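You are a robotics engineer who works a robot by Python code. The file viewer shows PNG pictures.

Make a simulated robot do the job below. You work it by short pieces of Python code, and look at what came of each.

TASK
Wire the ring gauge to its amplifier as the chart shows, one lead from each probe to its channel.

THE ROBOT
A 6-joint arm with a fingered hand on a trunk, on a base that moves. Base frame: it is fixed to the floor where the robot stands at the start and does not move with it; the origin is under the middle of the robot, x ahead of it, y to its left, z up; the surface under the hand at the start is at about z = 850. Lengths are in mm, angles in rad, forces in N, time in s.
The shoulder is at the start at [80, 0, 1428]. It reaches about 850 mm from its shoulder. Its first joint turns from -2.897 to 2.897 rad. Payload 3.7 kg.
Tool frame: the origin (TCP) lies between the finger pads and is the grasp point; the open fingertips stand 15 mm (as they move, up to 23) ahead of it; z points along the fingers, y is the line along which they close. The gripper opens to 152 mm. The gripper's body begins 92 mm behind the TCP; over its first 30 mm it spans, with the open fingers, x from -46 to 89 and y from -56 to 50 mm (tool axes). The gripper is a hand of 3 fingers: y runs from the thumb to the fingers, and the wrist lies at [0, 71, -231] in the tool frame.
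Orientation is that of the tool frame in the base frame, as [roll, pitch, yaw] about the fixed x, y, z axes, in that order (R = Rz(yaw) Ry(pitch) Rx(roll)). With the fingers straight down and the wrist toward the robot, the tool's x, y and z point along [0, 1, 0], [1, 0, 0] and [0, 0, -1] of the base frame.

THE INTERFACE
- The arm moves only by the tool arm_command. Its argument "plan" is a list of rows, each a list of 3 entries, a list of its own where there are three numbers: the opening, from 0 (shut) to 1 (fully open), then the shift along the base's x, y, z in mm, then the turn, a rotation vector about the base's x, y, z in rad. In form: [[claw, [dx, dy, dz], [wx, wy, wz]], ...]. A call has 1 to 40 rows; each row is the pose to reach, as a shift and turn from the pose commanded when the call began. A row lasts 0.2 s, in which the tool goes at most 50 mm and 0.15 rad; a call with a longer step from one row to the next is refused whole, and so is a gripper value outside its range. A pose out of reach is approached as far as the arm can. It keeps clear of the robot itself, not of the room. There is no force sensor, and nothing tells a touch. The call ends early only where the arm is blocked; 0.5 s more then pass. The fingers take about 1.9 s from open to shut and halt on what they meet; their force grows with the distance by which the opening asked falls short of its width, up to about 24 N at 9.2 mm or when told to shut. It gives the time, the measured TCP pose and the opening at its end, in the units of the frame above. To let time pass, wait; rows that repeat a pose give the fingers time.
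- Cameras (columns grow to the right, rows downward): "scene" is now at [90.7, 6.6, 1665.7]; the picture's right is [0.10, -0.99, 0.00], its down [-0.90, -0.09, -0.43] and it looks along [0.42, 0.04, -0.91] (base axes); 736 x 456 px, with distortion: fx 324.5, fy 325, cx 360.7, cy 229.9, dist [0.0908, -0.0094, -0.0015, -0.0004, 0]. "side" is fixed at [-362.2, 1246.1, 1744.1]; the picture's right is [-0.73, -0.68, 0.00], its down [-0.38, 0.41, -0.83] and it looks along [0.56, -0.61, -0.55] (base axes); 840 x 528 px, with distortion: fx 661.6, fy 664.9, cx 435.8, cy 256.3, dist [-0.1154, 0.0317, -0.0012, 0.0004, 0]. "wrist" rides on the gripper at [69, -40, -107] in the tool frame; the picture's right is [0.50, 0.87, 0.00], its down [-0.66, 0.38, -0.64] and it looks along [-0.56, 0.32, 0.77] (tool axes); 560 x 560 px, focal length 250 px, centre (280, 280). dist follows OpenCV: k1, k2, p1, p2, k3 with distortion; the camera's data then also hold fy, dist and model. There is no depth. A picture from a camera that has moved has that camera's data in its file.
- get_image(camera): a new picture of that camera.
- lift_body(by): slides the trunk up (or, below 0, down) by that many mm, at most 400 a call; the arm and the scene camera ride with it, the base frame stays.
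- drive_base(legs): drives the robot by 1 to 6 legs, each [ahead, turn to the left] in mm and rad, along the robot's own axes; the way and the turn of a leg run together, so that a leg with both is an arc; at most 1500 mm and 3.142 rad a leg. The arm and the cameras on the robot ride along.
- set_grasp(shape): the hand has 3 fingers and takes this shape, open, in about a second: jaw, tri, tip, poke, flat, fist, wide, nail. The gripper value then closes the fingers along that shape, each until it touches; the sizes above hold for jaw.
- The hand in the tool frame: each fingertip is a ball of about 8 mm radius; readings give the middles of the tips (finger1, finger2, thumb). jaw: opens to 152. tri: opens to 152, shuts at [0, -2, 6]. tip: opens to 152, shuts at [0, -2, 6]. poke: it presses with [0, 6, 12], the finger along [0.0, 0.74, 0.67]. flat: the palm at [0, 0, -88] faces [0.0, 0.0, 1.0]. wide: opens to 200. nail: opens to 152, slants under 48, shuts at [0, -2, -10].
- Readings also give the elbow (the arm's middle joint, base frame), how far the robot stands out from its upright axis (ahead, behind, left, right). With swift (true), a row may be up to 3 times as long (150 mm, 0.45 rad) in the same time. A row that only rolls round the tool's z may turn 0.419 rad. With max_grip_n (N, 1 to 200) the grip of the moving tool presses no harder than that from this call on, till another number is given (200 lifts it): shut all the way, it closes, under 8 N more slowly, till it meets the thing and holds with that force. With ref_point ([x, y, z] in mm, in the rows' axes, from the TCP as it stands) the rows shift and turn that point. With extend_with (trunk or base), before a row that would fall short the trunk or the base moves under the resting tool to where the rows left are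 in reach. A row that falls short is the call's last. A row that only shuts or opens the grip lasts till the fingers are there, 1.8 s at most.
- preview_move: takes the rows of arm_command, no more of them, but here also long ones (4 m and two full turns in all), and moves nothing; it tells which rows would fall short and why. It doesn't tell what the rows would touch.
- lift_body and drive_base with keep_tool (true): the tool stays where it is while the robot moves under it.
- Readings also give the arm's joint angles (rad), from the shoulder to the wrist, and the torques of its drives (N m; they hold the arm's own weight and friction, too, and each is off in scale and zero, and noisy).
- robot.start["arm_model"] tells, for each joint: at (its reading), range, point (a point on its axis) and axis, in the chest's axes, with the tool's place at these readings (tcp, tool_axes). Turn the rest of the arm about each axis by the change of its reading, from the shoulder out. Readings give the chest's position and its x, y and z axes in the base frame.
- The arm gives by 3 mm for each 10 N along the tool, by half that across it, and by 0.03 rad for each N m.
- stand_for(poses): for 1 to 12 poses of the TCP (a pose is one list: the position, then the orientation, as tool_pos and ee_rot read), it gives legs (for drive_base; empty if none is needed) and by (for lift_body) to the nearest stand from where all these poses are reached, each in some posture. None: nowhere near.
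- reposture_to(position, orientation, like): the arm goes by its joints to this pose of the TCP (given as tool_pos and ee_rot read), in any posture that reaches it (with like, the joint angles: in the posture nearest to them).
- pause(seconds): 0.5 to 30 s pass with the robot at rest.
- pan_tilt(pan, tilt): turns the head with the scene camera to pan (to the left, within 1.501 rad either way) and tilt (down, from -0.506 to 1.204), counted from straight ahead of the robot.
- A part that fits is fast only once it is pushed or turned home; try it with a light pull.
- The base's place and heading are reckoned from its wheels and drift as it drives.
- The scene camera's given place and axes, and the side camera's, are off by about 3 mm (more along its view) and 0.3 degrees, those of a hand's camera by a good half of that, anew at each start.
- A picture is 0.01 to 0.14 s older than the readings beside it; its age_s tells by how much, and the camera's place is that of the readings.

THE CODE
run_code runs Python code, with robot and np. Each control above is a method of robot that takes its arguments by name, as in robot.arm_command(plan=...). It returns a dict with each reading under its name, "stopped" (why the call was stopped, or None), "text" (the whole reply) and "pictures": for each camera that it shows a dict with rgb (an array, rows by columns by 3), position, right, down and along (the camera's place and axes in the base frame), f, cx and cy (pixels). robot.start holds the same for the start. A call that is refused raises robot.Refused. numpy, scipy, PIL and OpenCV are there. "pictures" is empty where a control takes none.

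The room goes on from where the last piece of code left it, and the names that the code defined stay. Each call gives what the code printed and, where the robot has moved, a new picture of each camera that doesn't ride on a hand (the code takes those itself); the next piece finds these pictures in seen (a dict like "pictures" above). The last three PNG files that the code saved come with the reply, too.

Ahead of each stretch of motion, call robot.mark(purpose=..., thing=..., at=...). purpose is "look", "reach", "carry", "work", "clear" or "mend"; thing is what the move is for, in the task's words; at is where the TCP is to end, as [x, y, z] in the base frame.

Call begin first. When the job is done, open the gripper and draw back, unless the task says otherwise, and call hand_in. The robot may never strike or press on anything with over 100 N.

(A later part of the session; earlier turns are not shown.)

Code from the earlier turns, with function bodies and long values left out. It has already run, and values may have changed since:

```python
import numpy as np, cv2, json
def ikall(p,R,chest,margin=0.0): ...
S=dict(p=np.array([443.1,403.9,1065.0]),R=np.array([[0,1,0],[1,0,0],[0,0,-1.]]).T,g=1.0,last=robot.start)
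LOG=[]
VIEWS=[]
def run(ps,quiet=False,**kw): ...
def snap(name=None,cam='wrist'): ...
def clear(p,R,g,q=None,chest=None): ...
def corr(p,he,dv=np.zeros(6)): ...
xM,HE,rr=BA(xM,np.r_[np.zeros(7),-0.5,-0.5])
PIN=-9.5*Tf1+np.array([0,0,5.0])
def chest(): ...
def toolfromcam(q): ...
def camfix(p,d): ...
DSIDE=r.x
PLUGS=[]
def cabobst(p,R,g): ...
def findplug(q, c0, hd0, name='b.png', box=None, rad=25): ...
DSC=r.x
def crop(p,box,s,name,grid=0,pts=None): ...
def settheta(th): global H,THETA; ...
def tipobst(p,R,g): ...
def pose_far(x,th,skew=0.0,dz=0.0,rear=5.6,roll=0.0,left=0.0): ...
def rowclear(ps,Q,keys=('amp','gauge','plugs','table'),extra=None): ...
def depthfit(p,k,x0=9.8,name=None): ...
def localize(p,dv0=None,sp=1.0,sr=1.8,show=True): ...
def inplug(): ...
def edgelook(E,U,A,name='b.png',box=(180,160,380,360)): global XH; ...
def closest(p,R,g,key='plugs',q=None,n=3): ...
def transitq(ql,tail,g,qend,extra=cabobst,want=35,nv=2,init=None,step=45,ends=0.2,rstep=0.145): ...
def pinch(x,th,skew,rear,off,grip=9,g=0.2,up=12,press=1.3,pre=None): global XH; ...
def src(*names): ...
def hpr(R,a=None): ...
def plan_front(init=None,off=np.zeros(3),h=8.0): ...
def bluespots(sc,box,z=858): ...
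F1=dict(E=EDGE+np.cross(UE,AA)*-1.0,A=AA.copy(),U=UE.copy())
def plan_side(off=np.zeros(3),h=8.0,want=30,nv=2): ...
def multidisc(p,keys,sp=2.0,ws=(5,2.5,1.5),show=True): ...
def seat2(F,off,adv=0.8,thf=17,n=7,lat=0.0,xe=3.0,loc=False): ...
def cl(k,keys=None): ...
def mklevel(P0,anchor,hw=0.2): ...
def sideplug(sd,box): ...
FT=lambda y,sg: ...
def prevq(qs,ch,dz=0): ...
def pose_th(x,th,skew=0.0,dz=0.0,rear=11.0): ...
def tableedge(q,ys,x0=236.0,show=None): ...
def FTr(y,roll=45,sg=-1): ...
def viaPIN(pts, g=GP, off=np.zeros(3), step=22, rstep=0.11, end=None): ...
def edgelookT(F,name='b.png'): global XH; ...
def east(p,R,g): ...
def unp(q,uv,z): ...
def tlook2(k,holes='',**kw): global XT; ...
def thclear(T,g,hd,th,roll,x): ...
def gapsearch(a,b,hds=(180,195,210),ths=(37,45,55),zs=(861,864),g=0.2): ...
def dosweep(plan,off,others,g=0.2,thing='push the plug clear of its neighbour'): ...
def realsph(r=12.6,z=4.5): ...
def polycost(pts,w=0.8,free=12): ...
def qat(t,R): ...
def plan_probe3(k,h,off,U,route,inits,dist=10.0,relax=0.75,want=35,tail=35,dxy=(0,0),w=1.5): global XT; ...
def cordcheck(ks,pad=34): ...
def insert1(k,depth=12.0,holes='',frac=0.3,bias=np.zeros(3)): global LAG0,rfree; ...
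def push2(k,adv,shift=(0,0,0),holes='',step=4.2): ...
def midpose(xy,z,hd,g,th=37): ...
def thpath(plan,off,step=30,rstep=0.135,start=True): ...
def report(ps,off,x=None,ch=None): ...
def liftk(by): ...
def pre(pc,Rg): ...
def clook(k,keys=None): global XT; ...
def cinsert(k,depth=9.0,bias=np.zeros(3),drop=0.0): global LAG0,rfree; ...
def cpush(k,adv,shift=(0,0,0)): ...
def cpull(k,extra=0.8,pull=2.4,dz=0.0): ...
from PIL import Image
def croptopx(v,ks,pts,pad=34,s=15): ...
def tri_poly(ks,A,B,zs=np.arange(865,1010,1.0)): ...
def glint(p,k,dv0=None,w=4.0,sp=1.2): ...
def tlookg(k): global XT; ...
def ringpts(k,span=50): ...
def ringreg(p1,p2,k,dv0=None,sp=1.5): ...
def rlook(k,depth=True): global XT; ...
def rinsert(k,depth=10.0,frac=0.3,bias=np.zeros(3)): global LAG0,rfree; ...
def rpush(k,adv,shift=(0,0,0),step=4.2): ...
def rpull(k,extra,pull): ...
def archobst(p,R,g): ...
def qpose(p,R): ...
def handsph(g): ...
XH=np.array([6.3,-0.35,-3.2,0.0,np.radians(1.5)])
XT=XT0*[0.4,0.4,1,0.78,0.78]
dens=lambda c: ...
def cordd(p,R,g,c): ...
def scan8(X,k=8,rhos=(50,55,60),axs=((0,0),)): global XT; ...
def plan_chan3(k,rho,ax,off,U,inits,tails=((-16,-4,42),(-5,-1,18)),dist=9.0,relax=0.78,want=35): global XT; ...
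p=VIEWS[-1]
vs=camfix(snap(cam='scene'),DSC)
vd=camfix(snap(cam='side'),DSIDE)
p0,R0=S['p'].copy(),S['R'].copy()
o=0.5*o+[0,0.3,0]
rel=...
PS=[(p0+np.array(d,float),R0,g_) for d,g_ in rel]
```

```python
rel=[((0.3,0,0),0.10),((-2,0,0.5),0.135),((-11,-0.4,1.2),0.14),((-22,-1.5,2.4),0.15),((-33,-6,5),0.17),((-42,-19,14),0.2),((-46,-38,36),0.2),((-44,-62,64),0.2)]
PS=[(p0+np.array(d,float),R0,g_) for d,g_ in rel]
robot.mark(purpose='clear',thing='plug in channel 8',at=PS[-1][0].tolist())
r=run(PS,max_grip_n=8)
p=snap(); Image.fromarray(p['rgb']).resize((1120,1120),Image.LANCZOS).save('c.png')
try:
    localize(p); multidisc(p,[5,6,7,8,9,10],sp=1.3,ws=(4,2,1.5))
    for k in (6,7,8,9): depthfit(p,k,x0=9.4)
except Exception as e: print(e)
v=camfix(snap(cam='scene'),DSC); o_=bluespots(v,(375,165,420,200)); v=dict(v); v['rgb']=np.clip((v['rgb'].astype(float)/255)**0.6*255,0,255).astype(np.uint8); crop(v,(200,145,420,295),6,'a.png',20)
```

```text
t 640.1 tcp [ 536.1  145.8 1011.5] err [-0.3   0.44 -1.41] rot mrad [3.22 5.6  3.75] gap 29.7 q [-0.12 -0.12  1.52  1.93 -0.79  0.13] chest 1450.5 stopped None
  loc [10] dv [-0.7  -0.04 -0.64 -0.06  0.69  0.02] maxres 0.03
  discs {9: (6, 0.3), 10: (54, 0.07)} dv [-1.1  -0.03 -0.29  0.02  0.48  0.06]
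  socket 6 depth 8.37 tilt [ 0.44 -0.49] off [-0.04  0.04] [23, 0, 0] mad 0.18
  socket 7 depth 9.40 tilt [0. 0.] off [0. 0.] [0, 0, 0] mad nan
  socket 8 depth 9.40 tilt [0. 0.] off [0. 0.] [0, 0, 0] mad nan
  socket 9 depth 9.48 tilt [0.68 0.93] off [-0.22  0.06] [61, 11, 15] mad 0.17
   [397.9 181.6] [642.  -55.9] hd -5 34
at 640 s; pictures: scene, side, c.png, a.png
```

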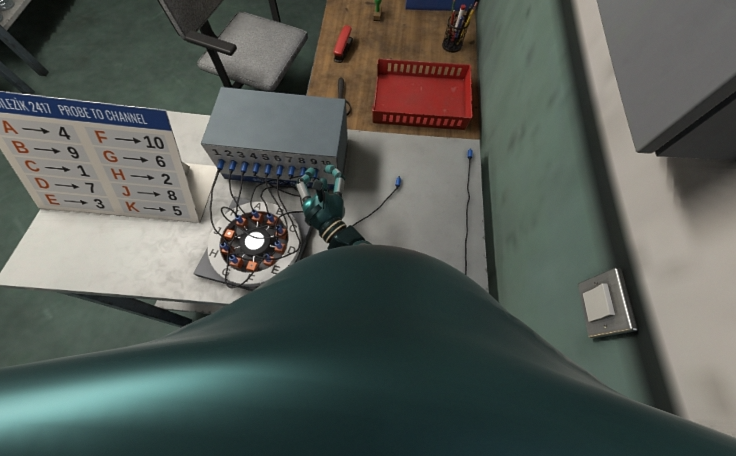

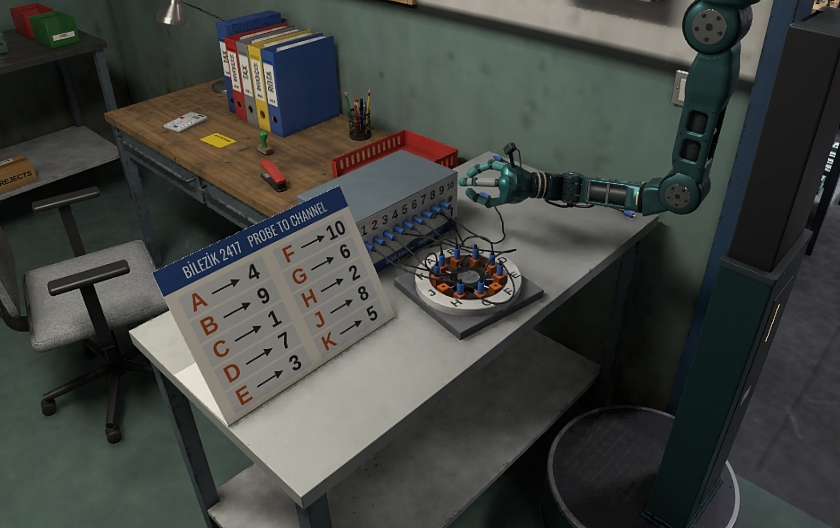

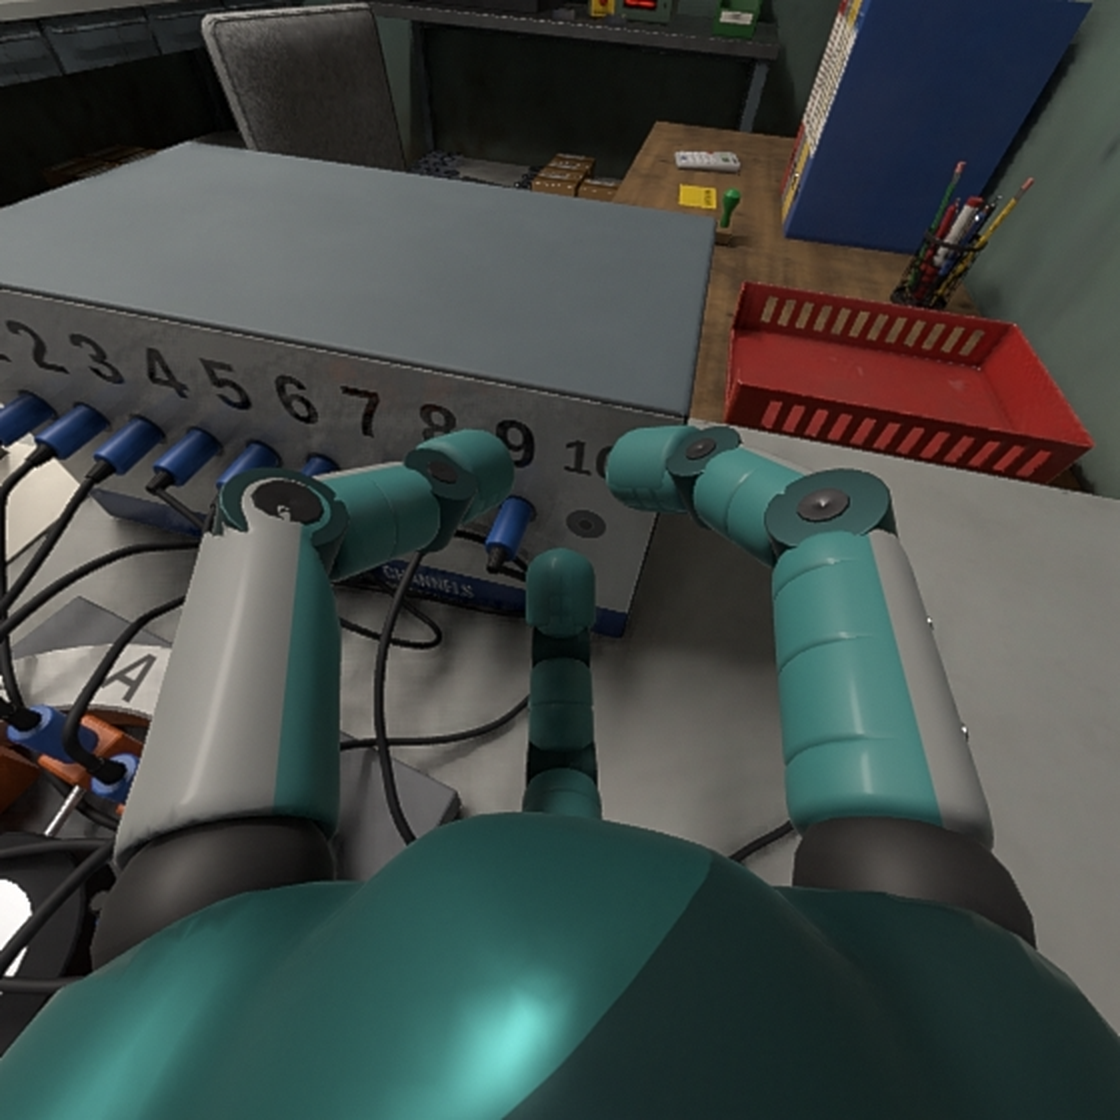

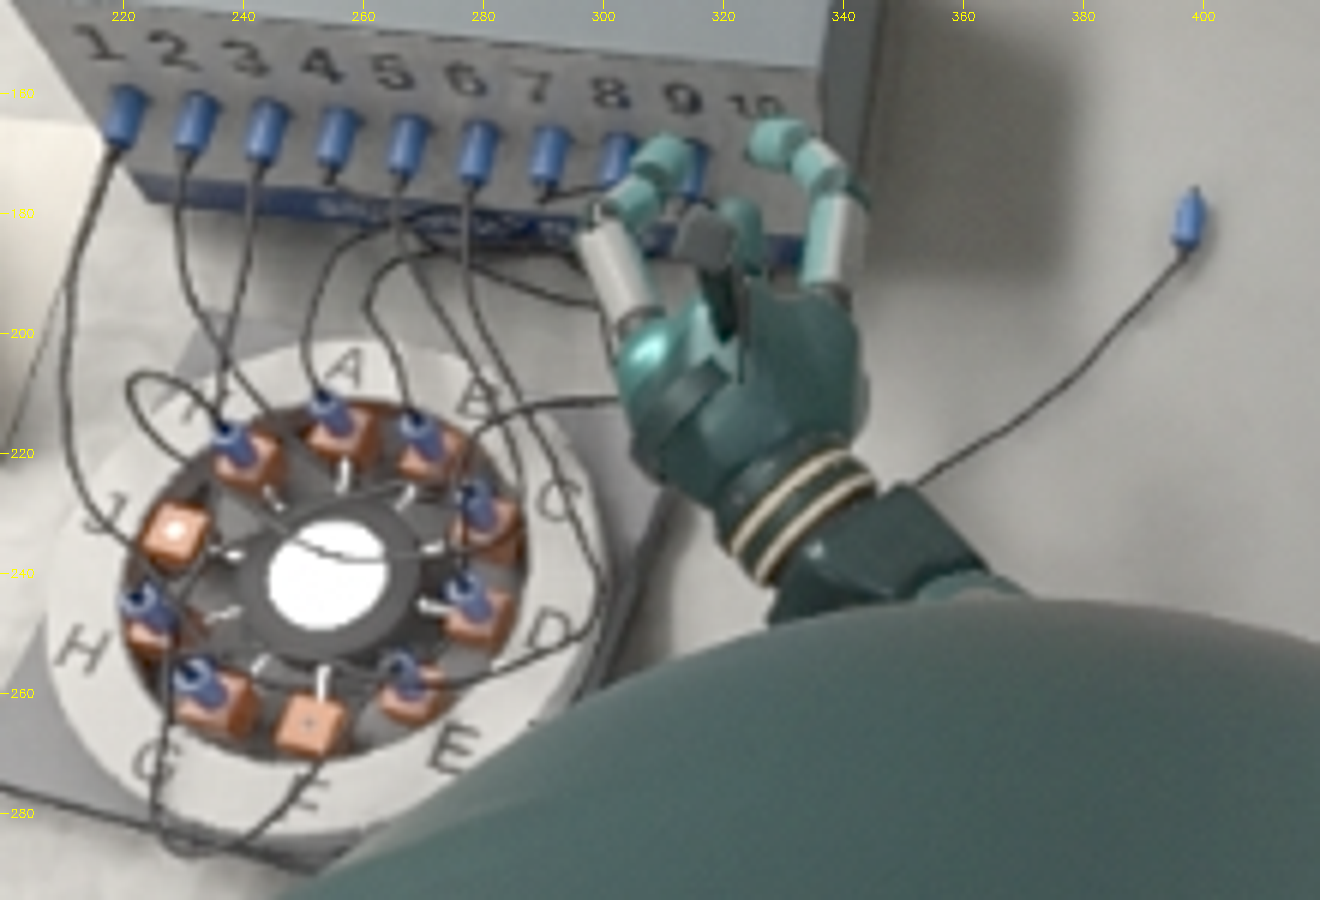

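```python
XF=np.array([642.5,-55.9,np.radians(-7)]); settheta(37)
pg,Rg=pose_far(XF,37,1.5,0,9.5); ph=pg+[-3,0,20]; qe=ikall(ph,Rg,chest())[0]
ps,Q=transitq([],[(ph+[-18,4,22],Rg),(ph,Rg)],0.2,qe,nv=1)
rowclear(ps,Q,('amp','cab','plugs','table'),cabobst)
```

```text
rows 10 min clearance {'table': (16, 9), 'amp': (34, 2), 'plugs': (56, 0), 'cab': (33, 0)}
  path (540, 125, 1005) (553, 79, 973) (574, 39, 947) (595, -13, 922) (632, -55, 899)
  q range [-0.07 -0.12  1.01  0.74 -1.18  0.17] [ 0.25  0.36  1.53  1.82 -0.79  0.43]
   every row is in reach
   amp [37, 39, 33, 34, 45, 60, 77, 78, 77, 76]
   cab [32, 34, 33, 44, 64, 88, 99, 99, 99, 99]
   plugs [56, 59, 61, 68, 81, 99, 99, 99, 99, 99]
   table [99, 89, 79, 71, 62, 53, 45, 38, 24, 16]
at 640 s; pictures: scene, side
```

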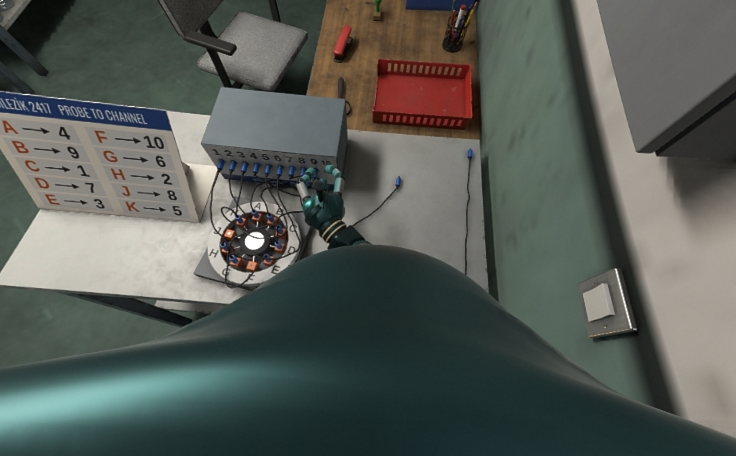

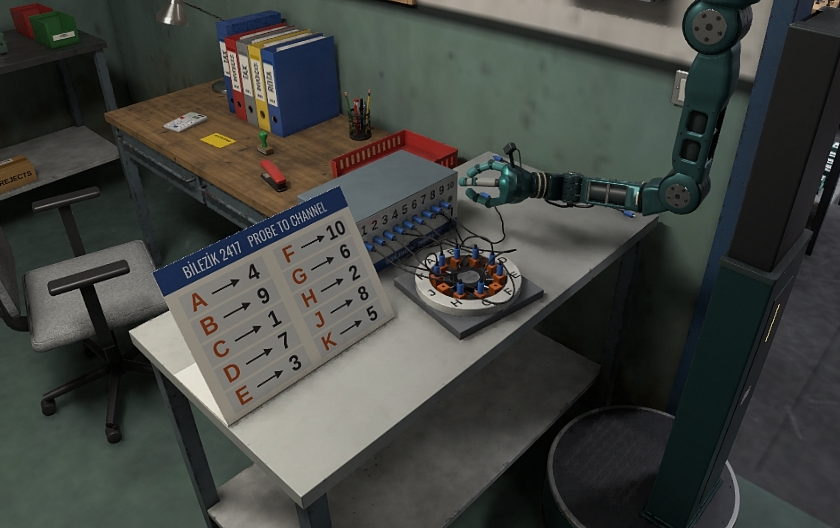

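```python
robot.mark(purpose='reach',thing="other plug of channel 8's lead",at=ph.tolist())
r=run(ps)
p=snap(); q=corr(p,HE); cam=toolfromcam(q)[0]; print('cam-cmd',cam-S['p'],'reading-cmd',np.array(r['tool_pos'])-S['p'])
XF=findplug(q,XF,XF[2],'b.png',rad=16)
crop(p,(130,130,400,400),4,'c.png',20)
```

```text
t 642.6 tcp [640.6 -55.4 889.7] err [ 3.01  0.22 -0.7 ] rot mrad [-3.95  2.94 -1.88] gap 29.7 q [ 0.25  0.37  1.    0.76 -1.09  0.34] chest 1450.6 stopped None
cam-cmd [ 1.72  0.77 -0.27] reading-cmd [ 3.01  0.22 -0.7 ]
  plug [644.46 -55.2 ] hd -5.8 (53, 30) 0.146 | free fit [645.33 -56.33 855.24] [-6.   -0.06] sd z 1.0
at 643 s; pictures: scene, side, b.png, c.png
```

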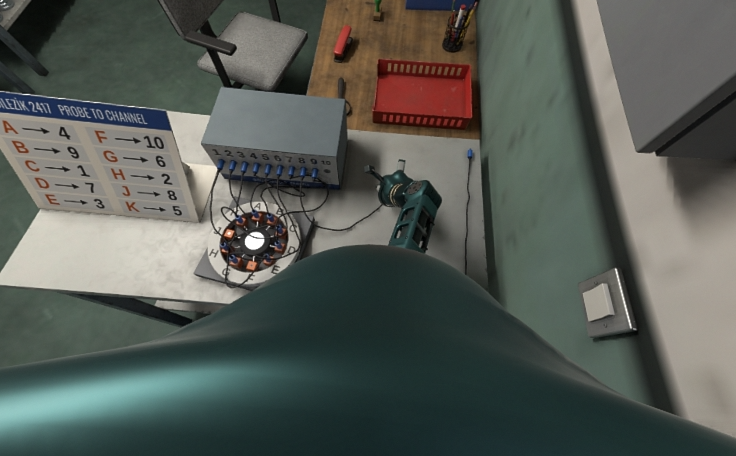

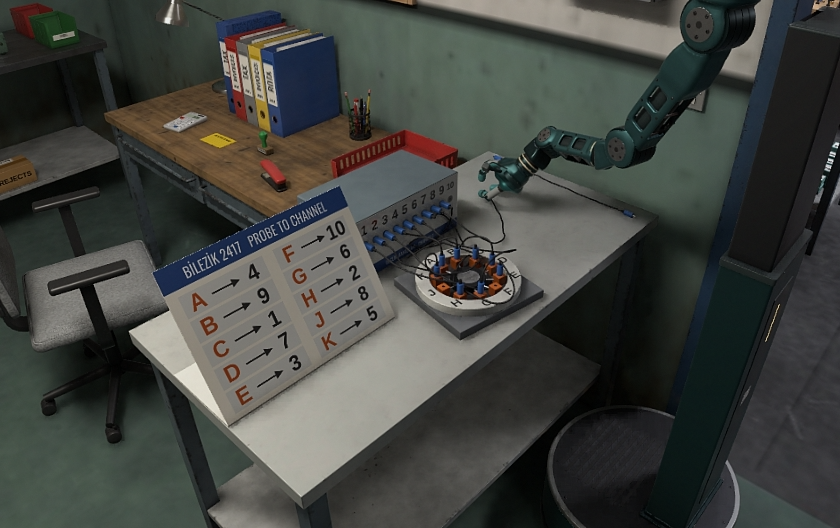

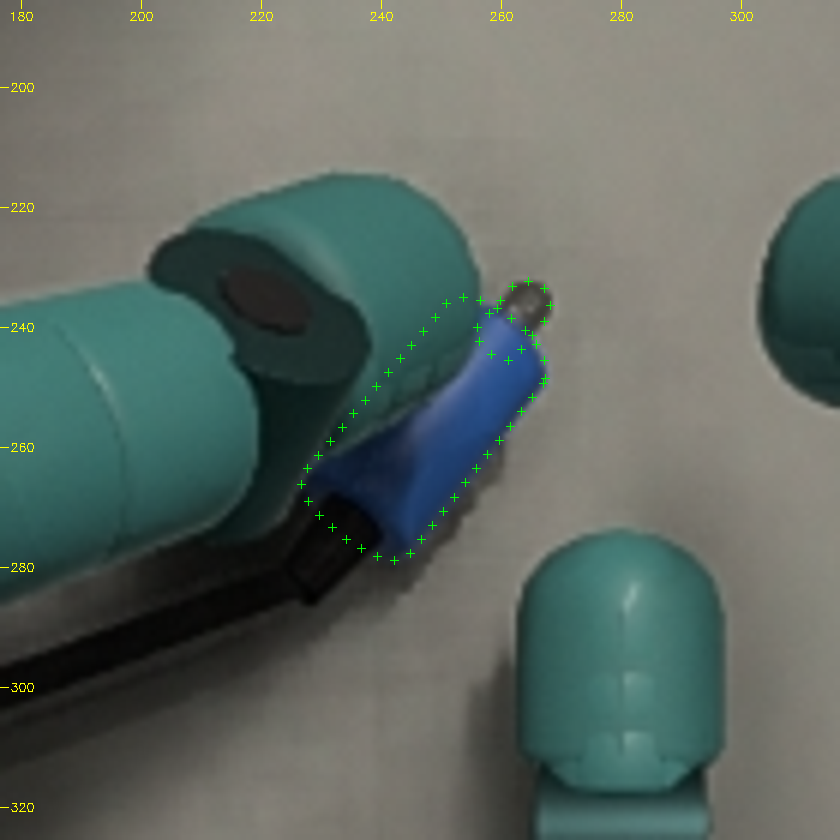

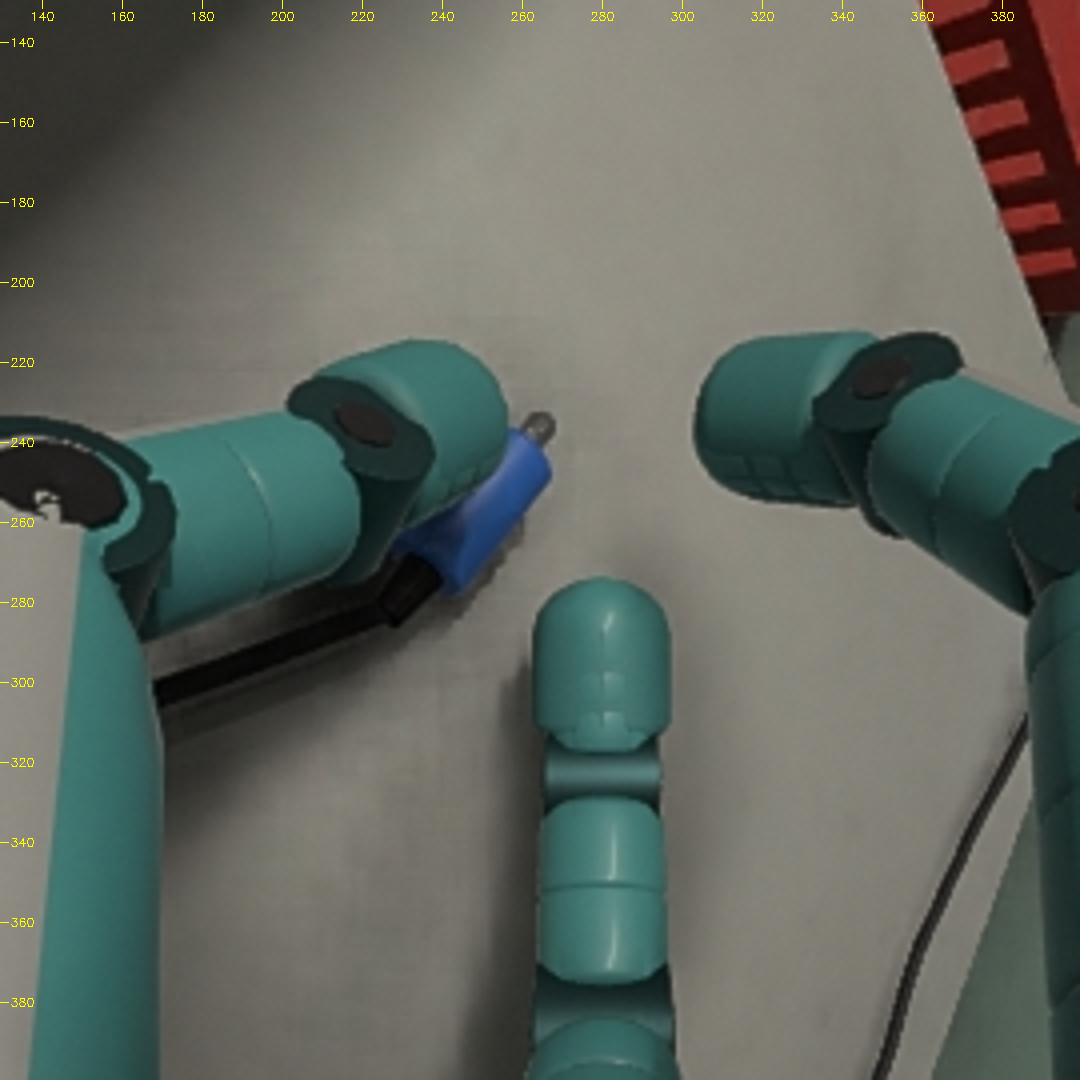

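```python
off=np.array([1.2,0.4,-0.2])
pinch(XF+[0.3,-0.3,0],37,1.0,10.2,off,grip=8,g=0.2,up=9,press=2.6)
print(XH,np.degrees(XH[3:]))
```

```text
t 645.0 tcp [642.6 -55.3 876.9] err [ 0.25  0.45 -0.1 ] rot mrad [-5.74  2.76 -5.13] gap 19.2 q [ 0.25  0.41  0.88  0.79 -1.03  0.27] chest 1450.5 stopped None
[[10.7, 6.8, 3.9], [-13.4, 7.2, 5.0], [0.2, -16.5, 5.3]]
  plug [ 6.86  0.44 -3.85] [-1.46 -5.18] (56, 10) 0.15 | at tip plane: t -13.3 s 0.7 from rear 4.0 tilt to z 31.8
  along, up [7.2 3.2]
[ 6.86  0.44 -3.85 -0.03 -0.09] [-1.46 -5.18]
at 645 s; pictures: scene, side, c.png, b.png
```

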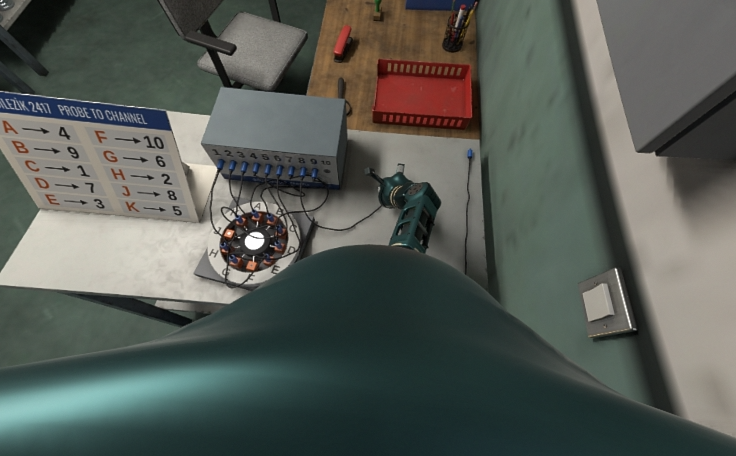

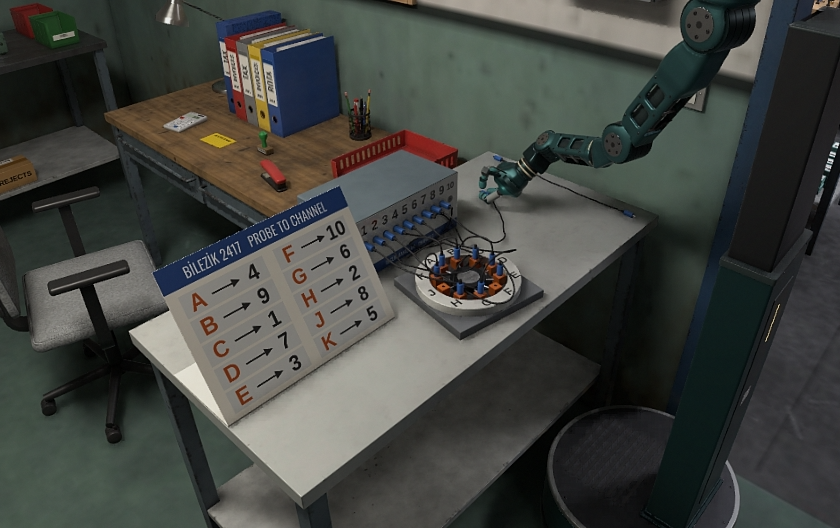

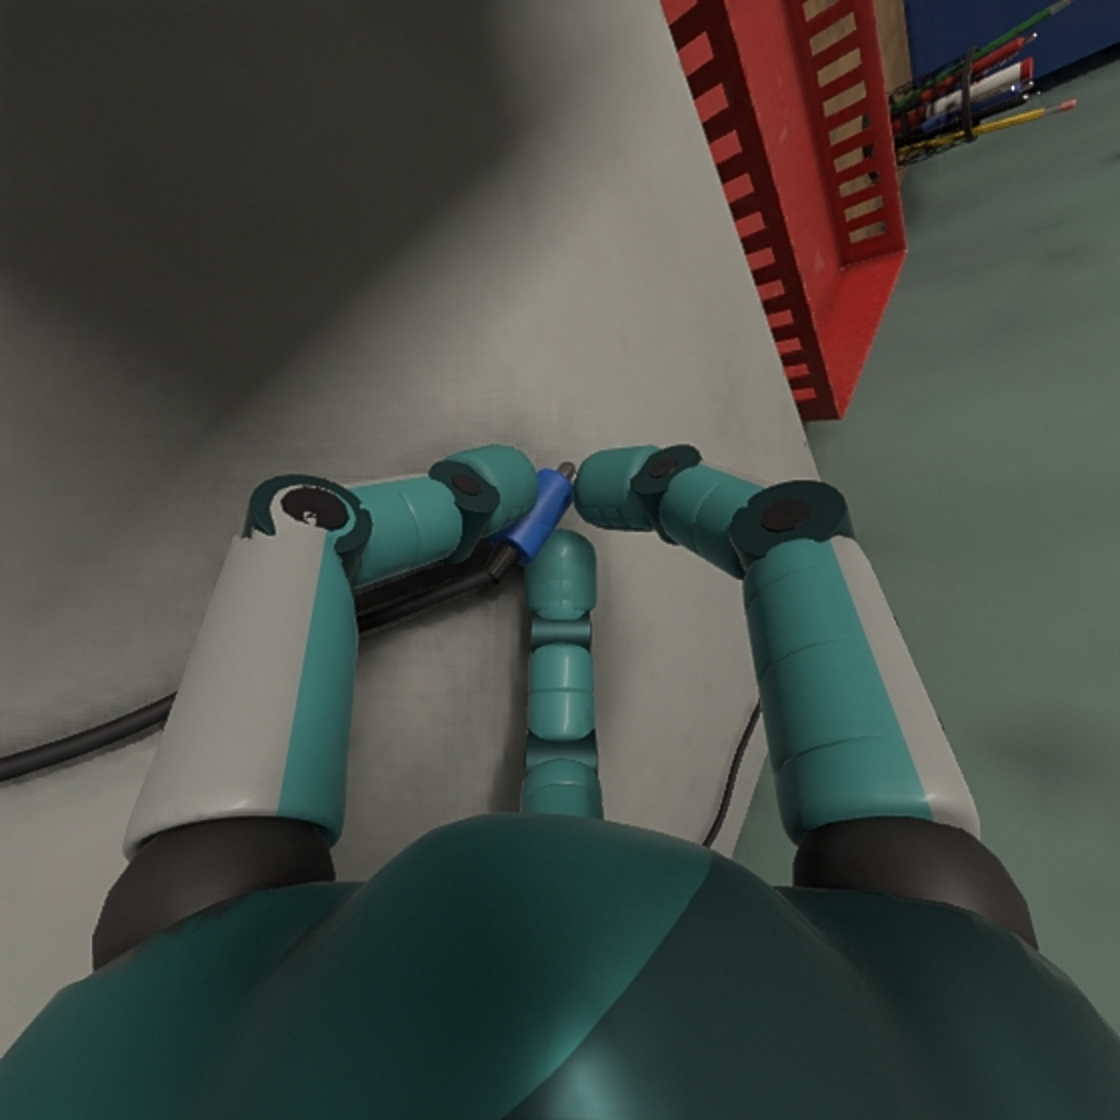

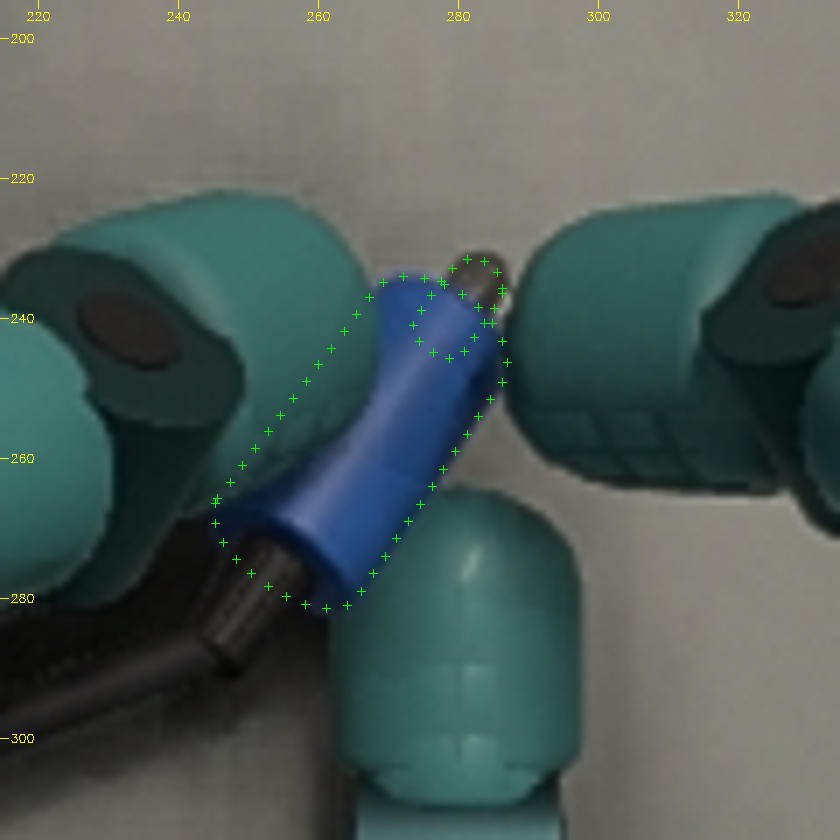

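```python
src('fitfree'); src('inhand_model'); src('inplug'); print(PIN)
ft=np.array(S['last']['fingertips']); mid=0.5*(ft[1]+ft[2]); print(mid,np.linalg.norm(ft[1]-ft[2]))
for r_ in LOG[-60:]:
    if abs(r_['clock']-596.1)<0.2 or abs(r_['clock']-621.1)<0.2 or abs(r_['clock']-570.1)<0.2 or abs(r_['clock']-598.6)<0.2 or abs(r_['clock']-624.6)<0.2:
        f=np.array(r_['fingertips']); print(r_['clock'],0.5*(f[1]+f[2]),np.linalg.norm(f[1]-f[2]))
```

```text
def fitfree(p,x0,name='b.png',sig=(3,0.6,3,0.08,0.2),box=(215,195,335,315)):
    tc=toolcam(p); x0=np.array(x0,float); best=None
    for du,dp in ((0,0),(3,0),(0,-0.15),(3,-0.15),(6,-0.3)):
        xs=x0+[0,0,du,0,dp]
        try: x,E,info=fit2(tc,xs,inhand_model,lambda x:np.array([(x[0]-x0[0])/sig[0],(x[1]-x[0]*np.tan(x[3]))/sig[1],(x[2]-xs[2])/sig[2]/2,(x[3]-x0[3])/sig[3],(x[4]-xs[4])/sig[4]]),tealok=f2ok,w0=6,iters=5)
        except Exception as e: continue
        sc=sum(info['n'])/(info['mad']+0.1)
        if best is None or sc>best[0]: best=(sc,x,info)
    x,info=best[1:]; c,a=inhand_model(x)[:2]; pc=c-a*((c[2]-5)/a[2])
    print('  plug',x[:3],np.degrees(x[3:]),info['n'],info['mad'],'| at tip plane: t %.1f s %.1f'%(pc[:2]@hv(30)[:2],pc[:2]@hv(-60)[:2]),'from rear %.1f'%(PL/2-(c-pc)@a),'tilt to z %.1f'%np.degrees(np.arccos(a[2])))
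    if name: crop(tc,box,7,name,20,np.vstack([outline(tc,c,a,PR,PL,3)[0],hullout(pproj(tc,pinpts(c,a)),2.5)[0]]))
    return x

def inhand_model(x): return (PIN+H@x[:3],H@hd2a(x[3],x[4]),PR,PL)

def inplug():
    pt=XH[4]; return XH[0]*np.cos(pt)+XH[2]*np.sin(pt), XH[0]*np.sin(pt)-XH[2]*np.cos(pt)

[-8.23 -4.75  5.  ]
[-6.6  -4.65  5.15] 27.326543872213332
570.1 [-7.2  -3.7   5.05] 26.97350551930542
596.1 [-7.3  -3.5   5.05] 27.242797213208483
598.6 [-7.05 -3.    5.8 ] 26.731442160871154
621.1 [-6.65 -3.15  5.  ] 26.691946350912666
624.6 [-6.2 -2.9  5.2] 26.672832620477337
at 645 s; pictures: none, as the robot has not moved
```

```python
XH=np.array([6.0,0.3,-2.6,np.radians(-1.0),np.radians(-2.5)])
off=np.array([0.9,0.7,-1.5]); ps=plan_side(off)
for p_,R_,g_ in ps: print((p_+R_@PIN).round(),np.round(hpr(R_)),{k:round(float(v)) for k,v in {**clear(p_+off,R_,g_),**tipobst(p_+off,R_,g_)}.items() if v<40})
robot.mark(purpose='carry',thing="other plug of channel 8's lead",at=ps[-1][0].tolist())
r=run(ps); offc=edgelook(F1['E'],F1['U'],F1['A']); print(XH,np.degrees(XH[3:]))
```

```text
[641 -46 877] hd 355 down 0 roll -3 q5 -1.09 q3 0.94 {'table': 17}
   [640 -28 898] hd 355 down 0 roll -9 q5 -1.17 q3 1.02 {'table': 36}
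   [638 -11 919] hd 356 down 0 roll -15 q5 -1.23 q3 1.11 {}
   [635   6 941] hd 356 down 0 roll -20 q5 -1.27 q3 1.18 {}
   [631  22 963] hd 356 down -1 roll -25 q5 -1.31 q3 1.25 {}
   [626  39 984] hd 357 down -1 roll -31 q5 -1.33 q3 1.31 {}
   [ 619   56 1005] hd 358 down -1 roll -36 q5 -1.35 q3 1.37 {'amp': 36}
   [ 612   74 1024] hd 359 down -1 roll -41 q5 -1.36 q3 1.42 {'amp': 31}
   [ 607   96 1032] hd 0 down -1 roll -45 q5 -1.36 q3 1.42 {'amp': 24}
   [ 609  103 1022] hd 0 down -1 roll -45 q5 -1.33 q3 1.39 {'amp': 13}
   every row is in reach
[641. -46. 877.] [355.   0.  -3.] {'table': 16, 'tip': 27}
[640. -28. 898.] [356.   0.  -9.] {'table': 35}
[638. -11. 919.] [356.  -0. -15.] {}
[635.   6. 941.] [356.  -1. -21.] {}
[631.  22. 963.] [357.  -1. -26.] {}
[626.  39. 984.] [357.  -1. -31.] {}
[ 619.   56. 1005.] [358.  -1. -36.] {'amp': 35}
[ 612.   74. 1024.] [359.  -1. -42.] {'amp': 30}
[ 607.   96. 1032.] [  1.  -1. -45.] {'amp': 23, 'tip': 31}
[ 609.  103. 1023.] [  0.  -1. -45.] {'amp': 12, 'tip': 20}
t 647.4 tcp [ 612.1   96.6 1029.1] err [ 1.33  1.56 -0.93] rot mrad [ 0.78  0.85 -1.  ] gap 15.2 q [ 0.18  0.23  1.38  1.45 -1.32  0.61] chest 1450.5 stopped None
  plug [ 7.13  0.38 -4.07] [ 0.77 -1.62] (38, 36) 0.118 | at tip plane: t -14.2 s 0.2 from rear 3.2 tilt to z 35.4
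[[8.6, 4.6, 2.5], [-12.1, 7.5, 5.9], [-0.4, -14.5, 6.2]] [7.2 3.9]
plug centre rel edge: along 15.5 up 13.9 lat 2.0 axis up -1.2 lat 1.6 tcp-cmd [-1.32  1.24  0.16] reading-cmd [ 1.33  1.56 -0.93]
[ 7.13  0.38 -4.07  0.01 -0.03] [ 0.77 -1.62]
at 648 s; pictures: scene, side, b.png, a.png
```

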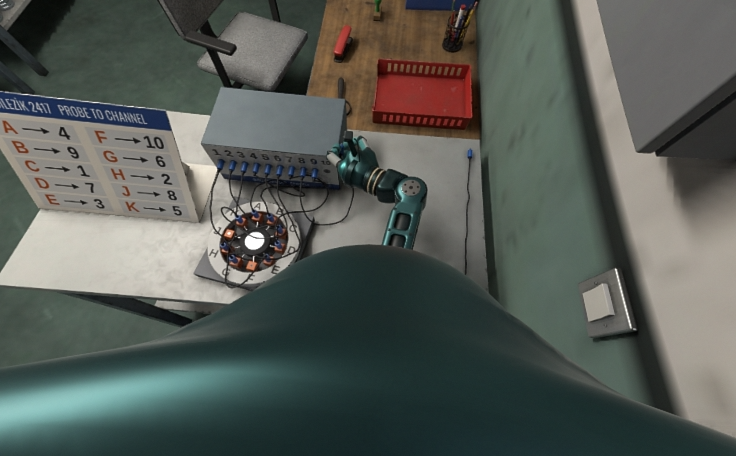

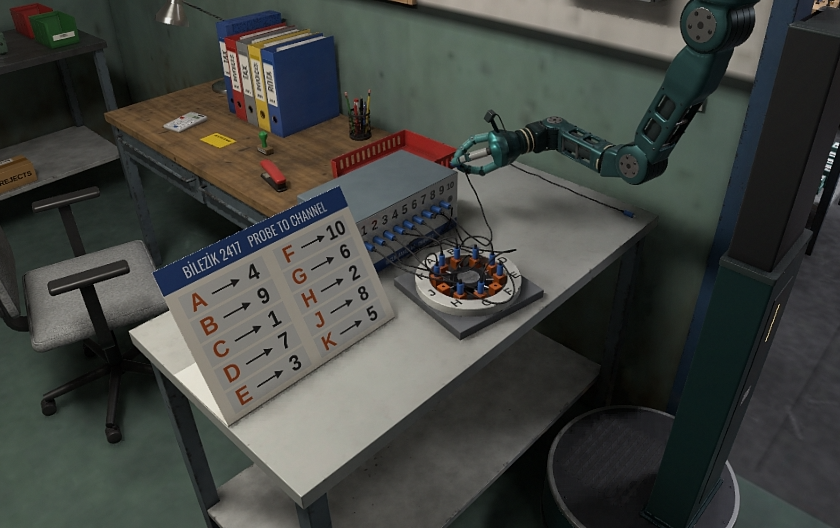

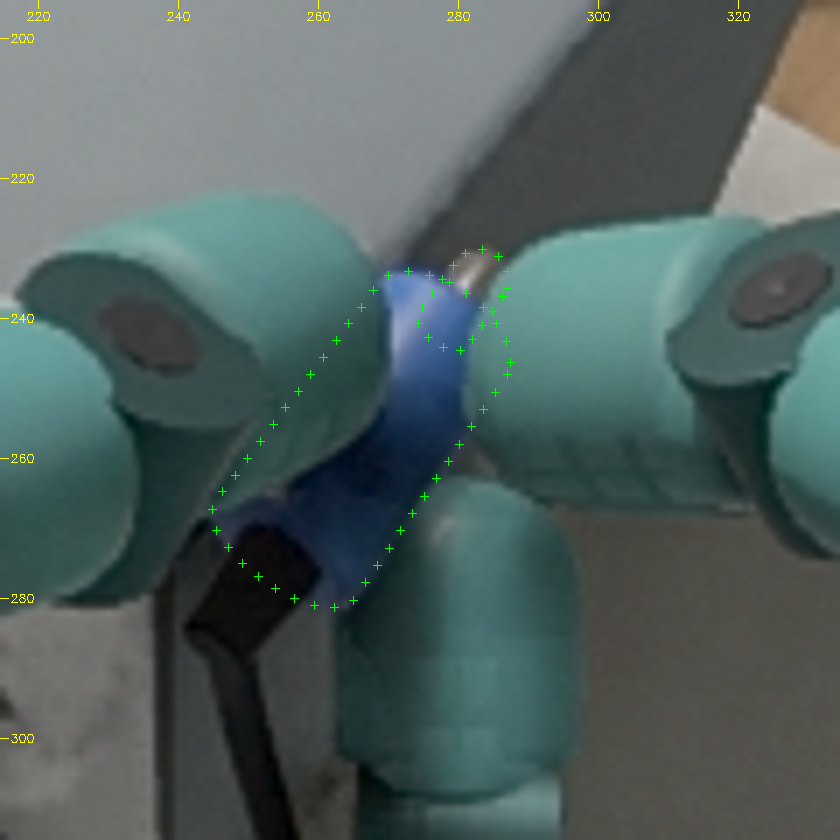

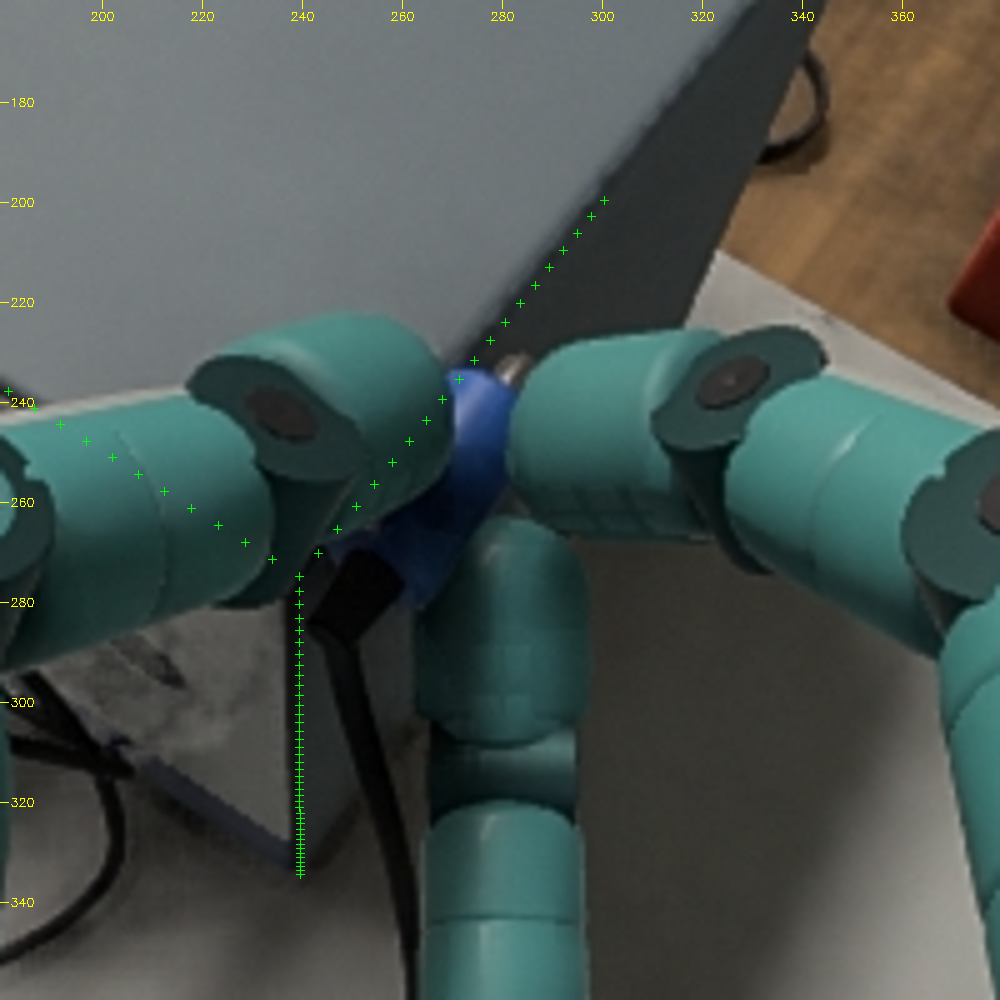

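```python
XH=np.array([6.8,0.5,-3.5,0.01,np.radians(-1.2)]); print(inplug())
off=np.array([0.6,0.9,-1.9])
o=seat2(F1,off,adv=3.2,thf=17,n=8,lat=-0.2); print(XT)
```

```text
(np.float64(6.871807117220699), np.float64(3.3568239369551316))
t 648.4 tcp [ 610.4   98.9 1024.1] err [ 0.77 -1.23 -0.71] rot mrad [1.21 0.46 1.81] gap 15.2 q [ 0.15  0.19  1.4   1.46 -1.24  0.58] chest 1450.6 stopped None
  off [ 0.6  0.9 -1.9] -> [ 0.27 -0.36 -1.12] use [ 0.6   0.36 -1.74]
t 650.1 tcp [ 610.8  107.8 1015.7] err [ 1.44 -0.87 -0.98] rot mrad [ 1.49  1.5  -1.93] gap 14.3 q [ 0.02  0.09  1.36  1.69 -0.9   0.18] chest 1450.5 stopped None
[[10.9, 6.6, 4.4], [-12.1, 7.5, 5.9], [-0.4, -14.5, 6.2]]
  tripod centre [-0.2  -1.28] (tips [-0.86 -0.68] ) from rear 10.1 tilt to f1 17.1 side 0.8 tip [ 6.42  2.13 29.12] [45, 32, 24] mad 0.15 score 80 rim res 0.08
  tripod centre [-0.41 -1.19] (tips [-0.86 -0.68] ) from rear 9.8 tilt to f1 17.0 side 1.1 tip [ 6.3   2.14 29.4 ] [46, 30, 24] mad 0.17 score 77 rim res 0.06
  plug [17.3  7.5  1.4] tips [[17.4, 20.8, 0.2], [13.0, 1.7, -12.0], [13.3, 0.8, 12.9]] tcp-cmd [-0.42  0.09 -0.37] [[10.9, 6.6, 4.4], [-12.1, 7.5, 5.9], [-0.4, -14.5, 6.2]]
[-0.41 -1.19  9.77  0.27  0.14]
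at 650 s; pictures: scene, side, b.png
```

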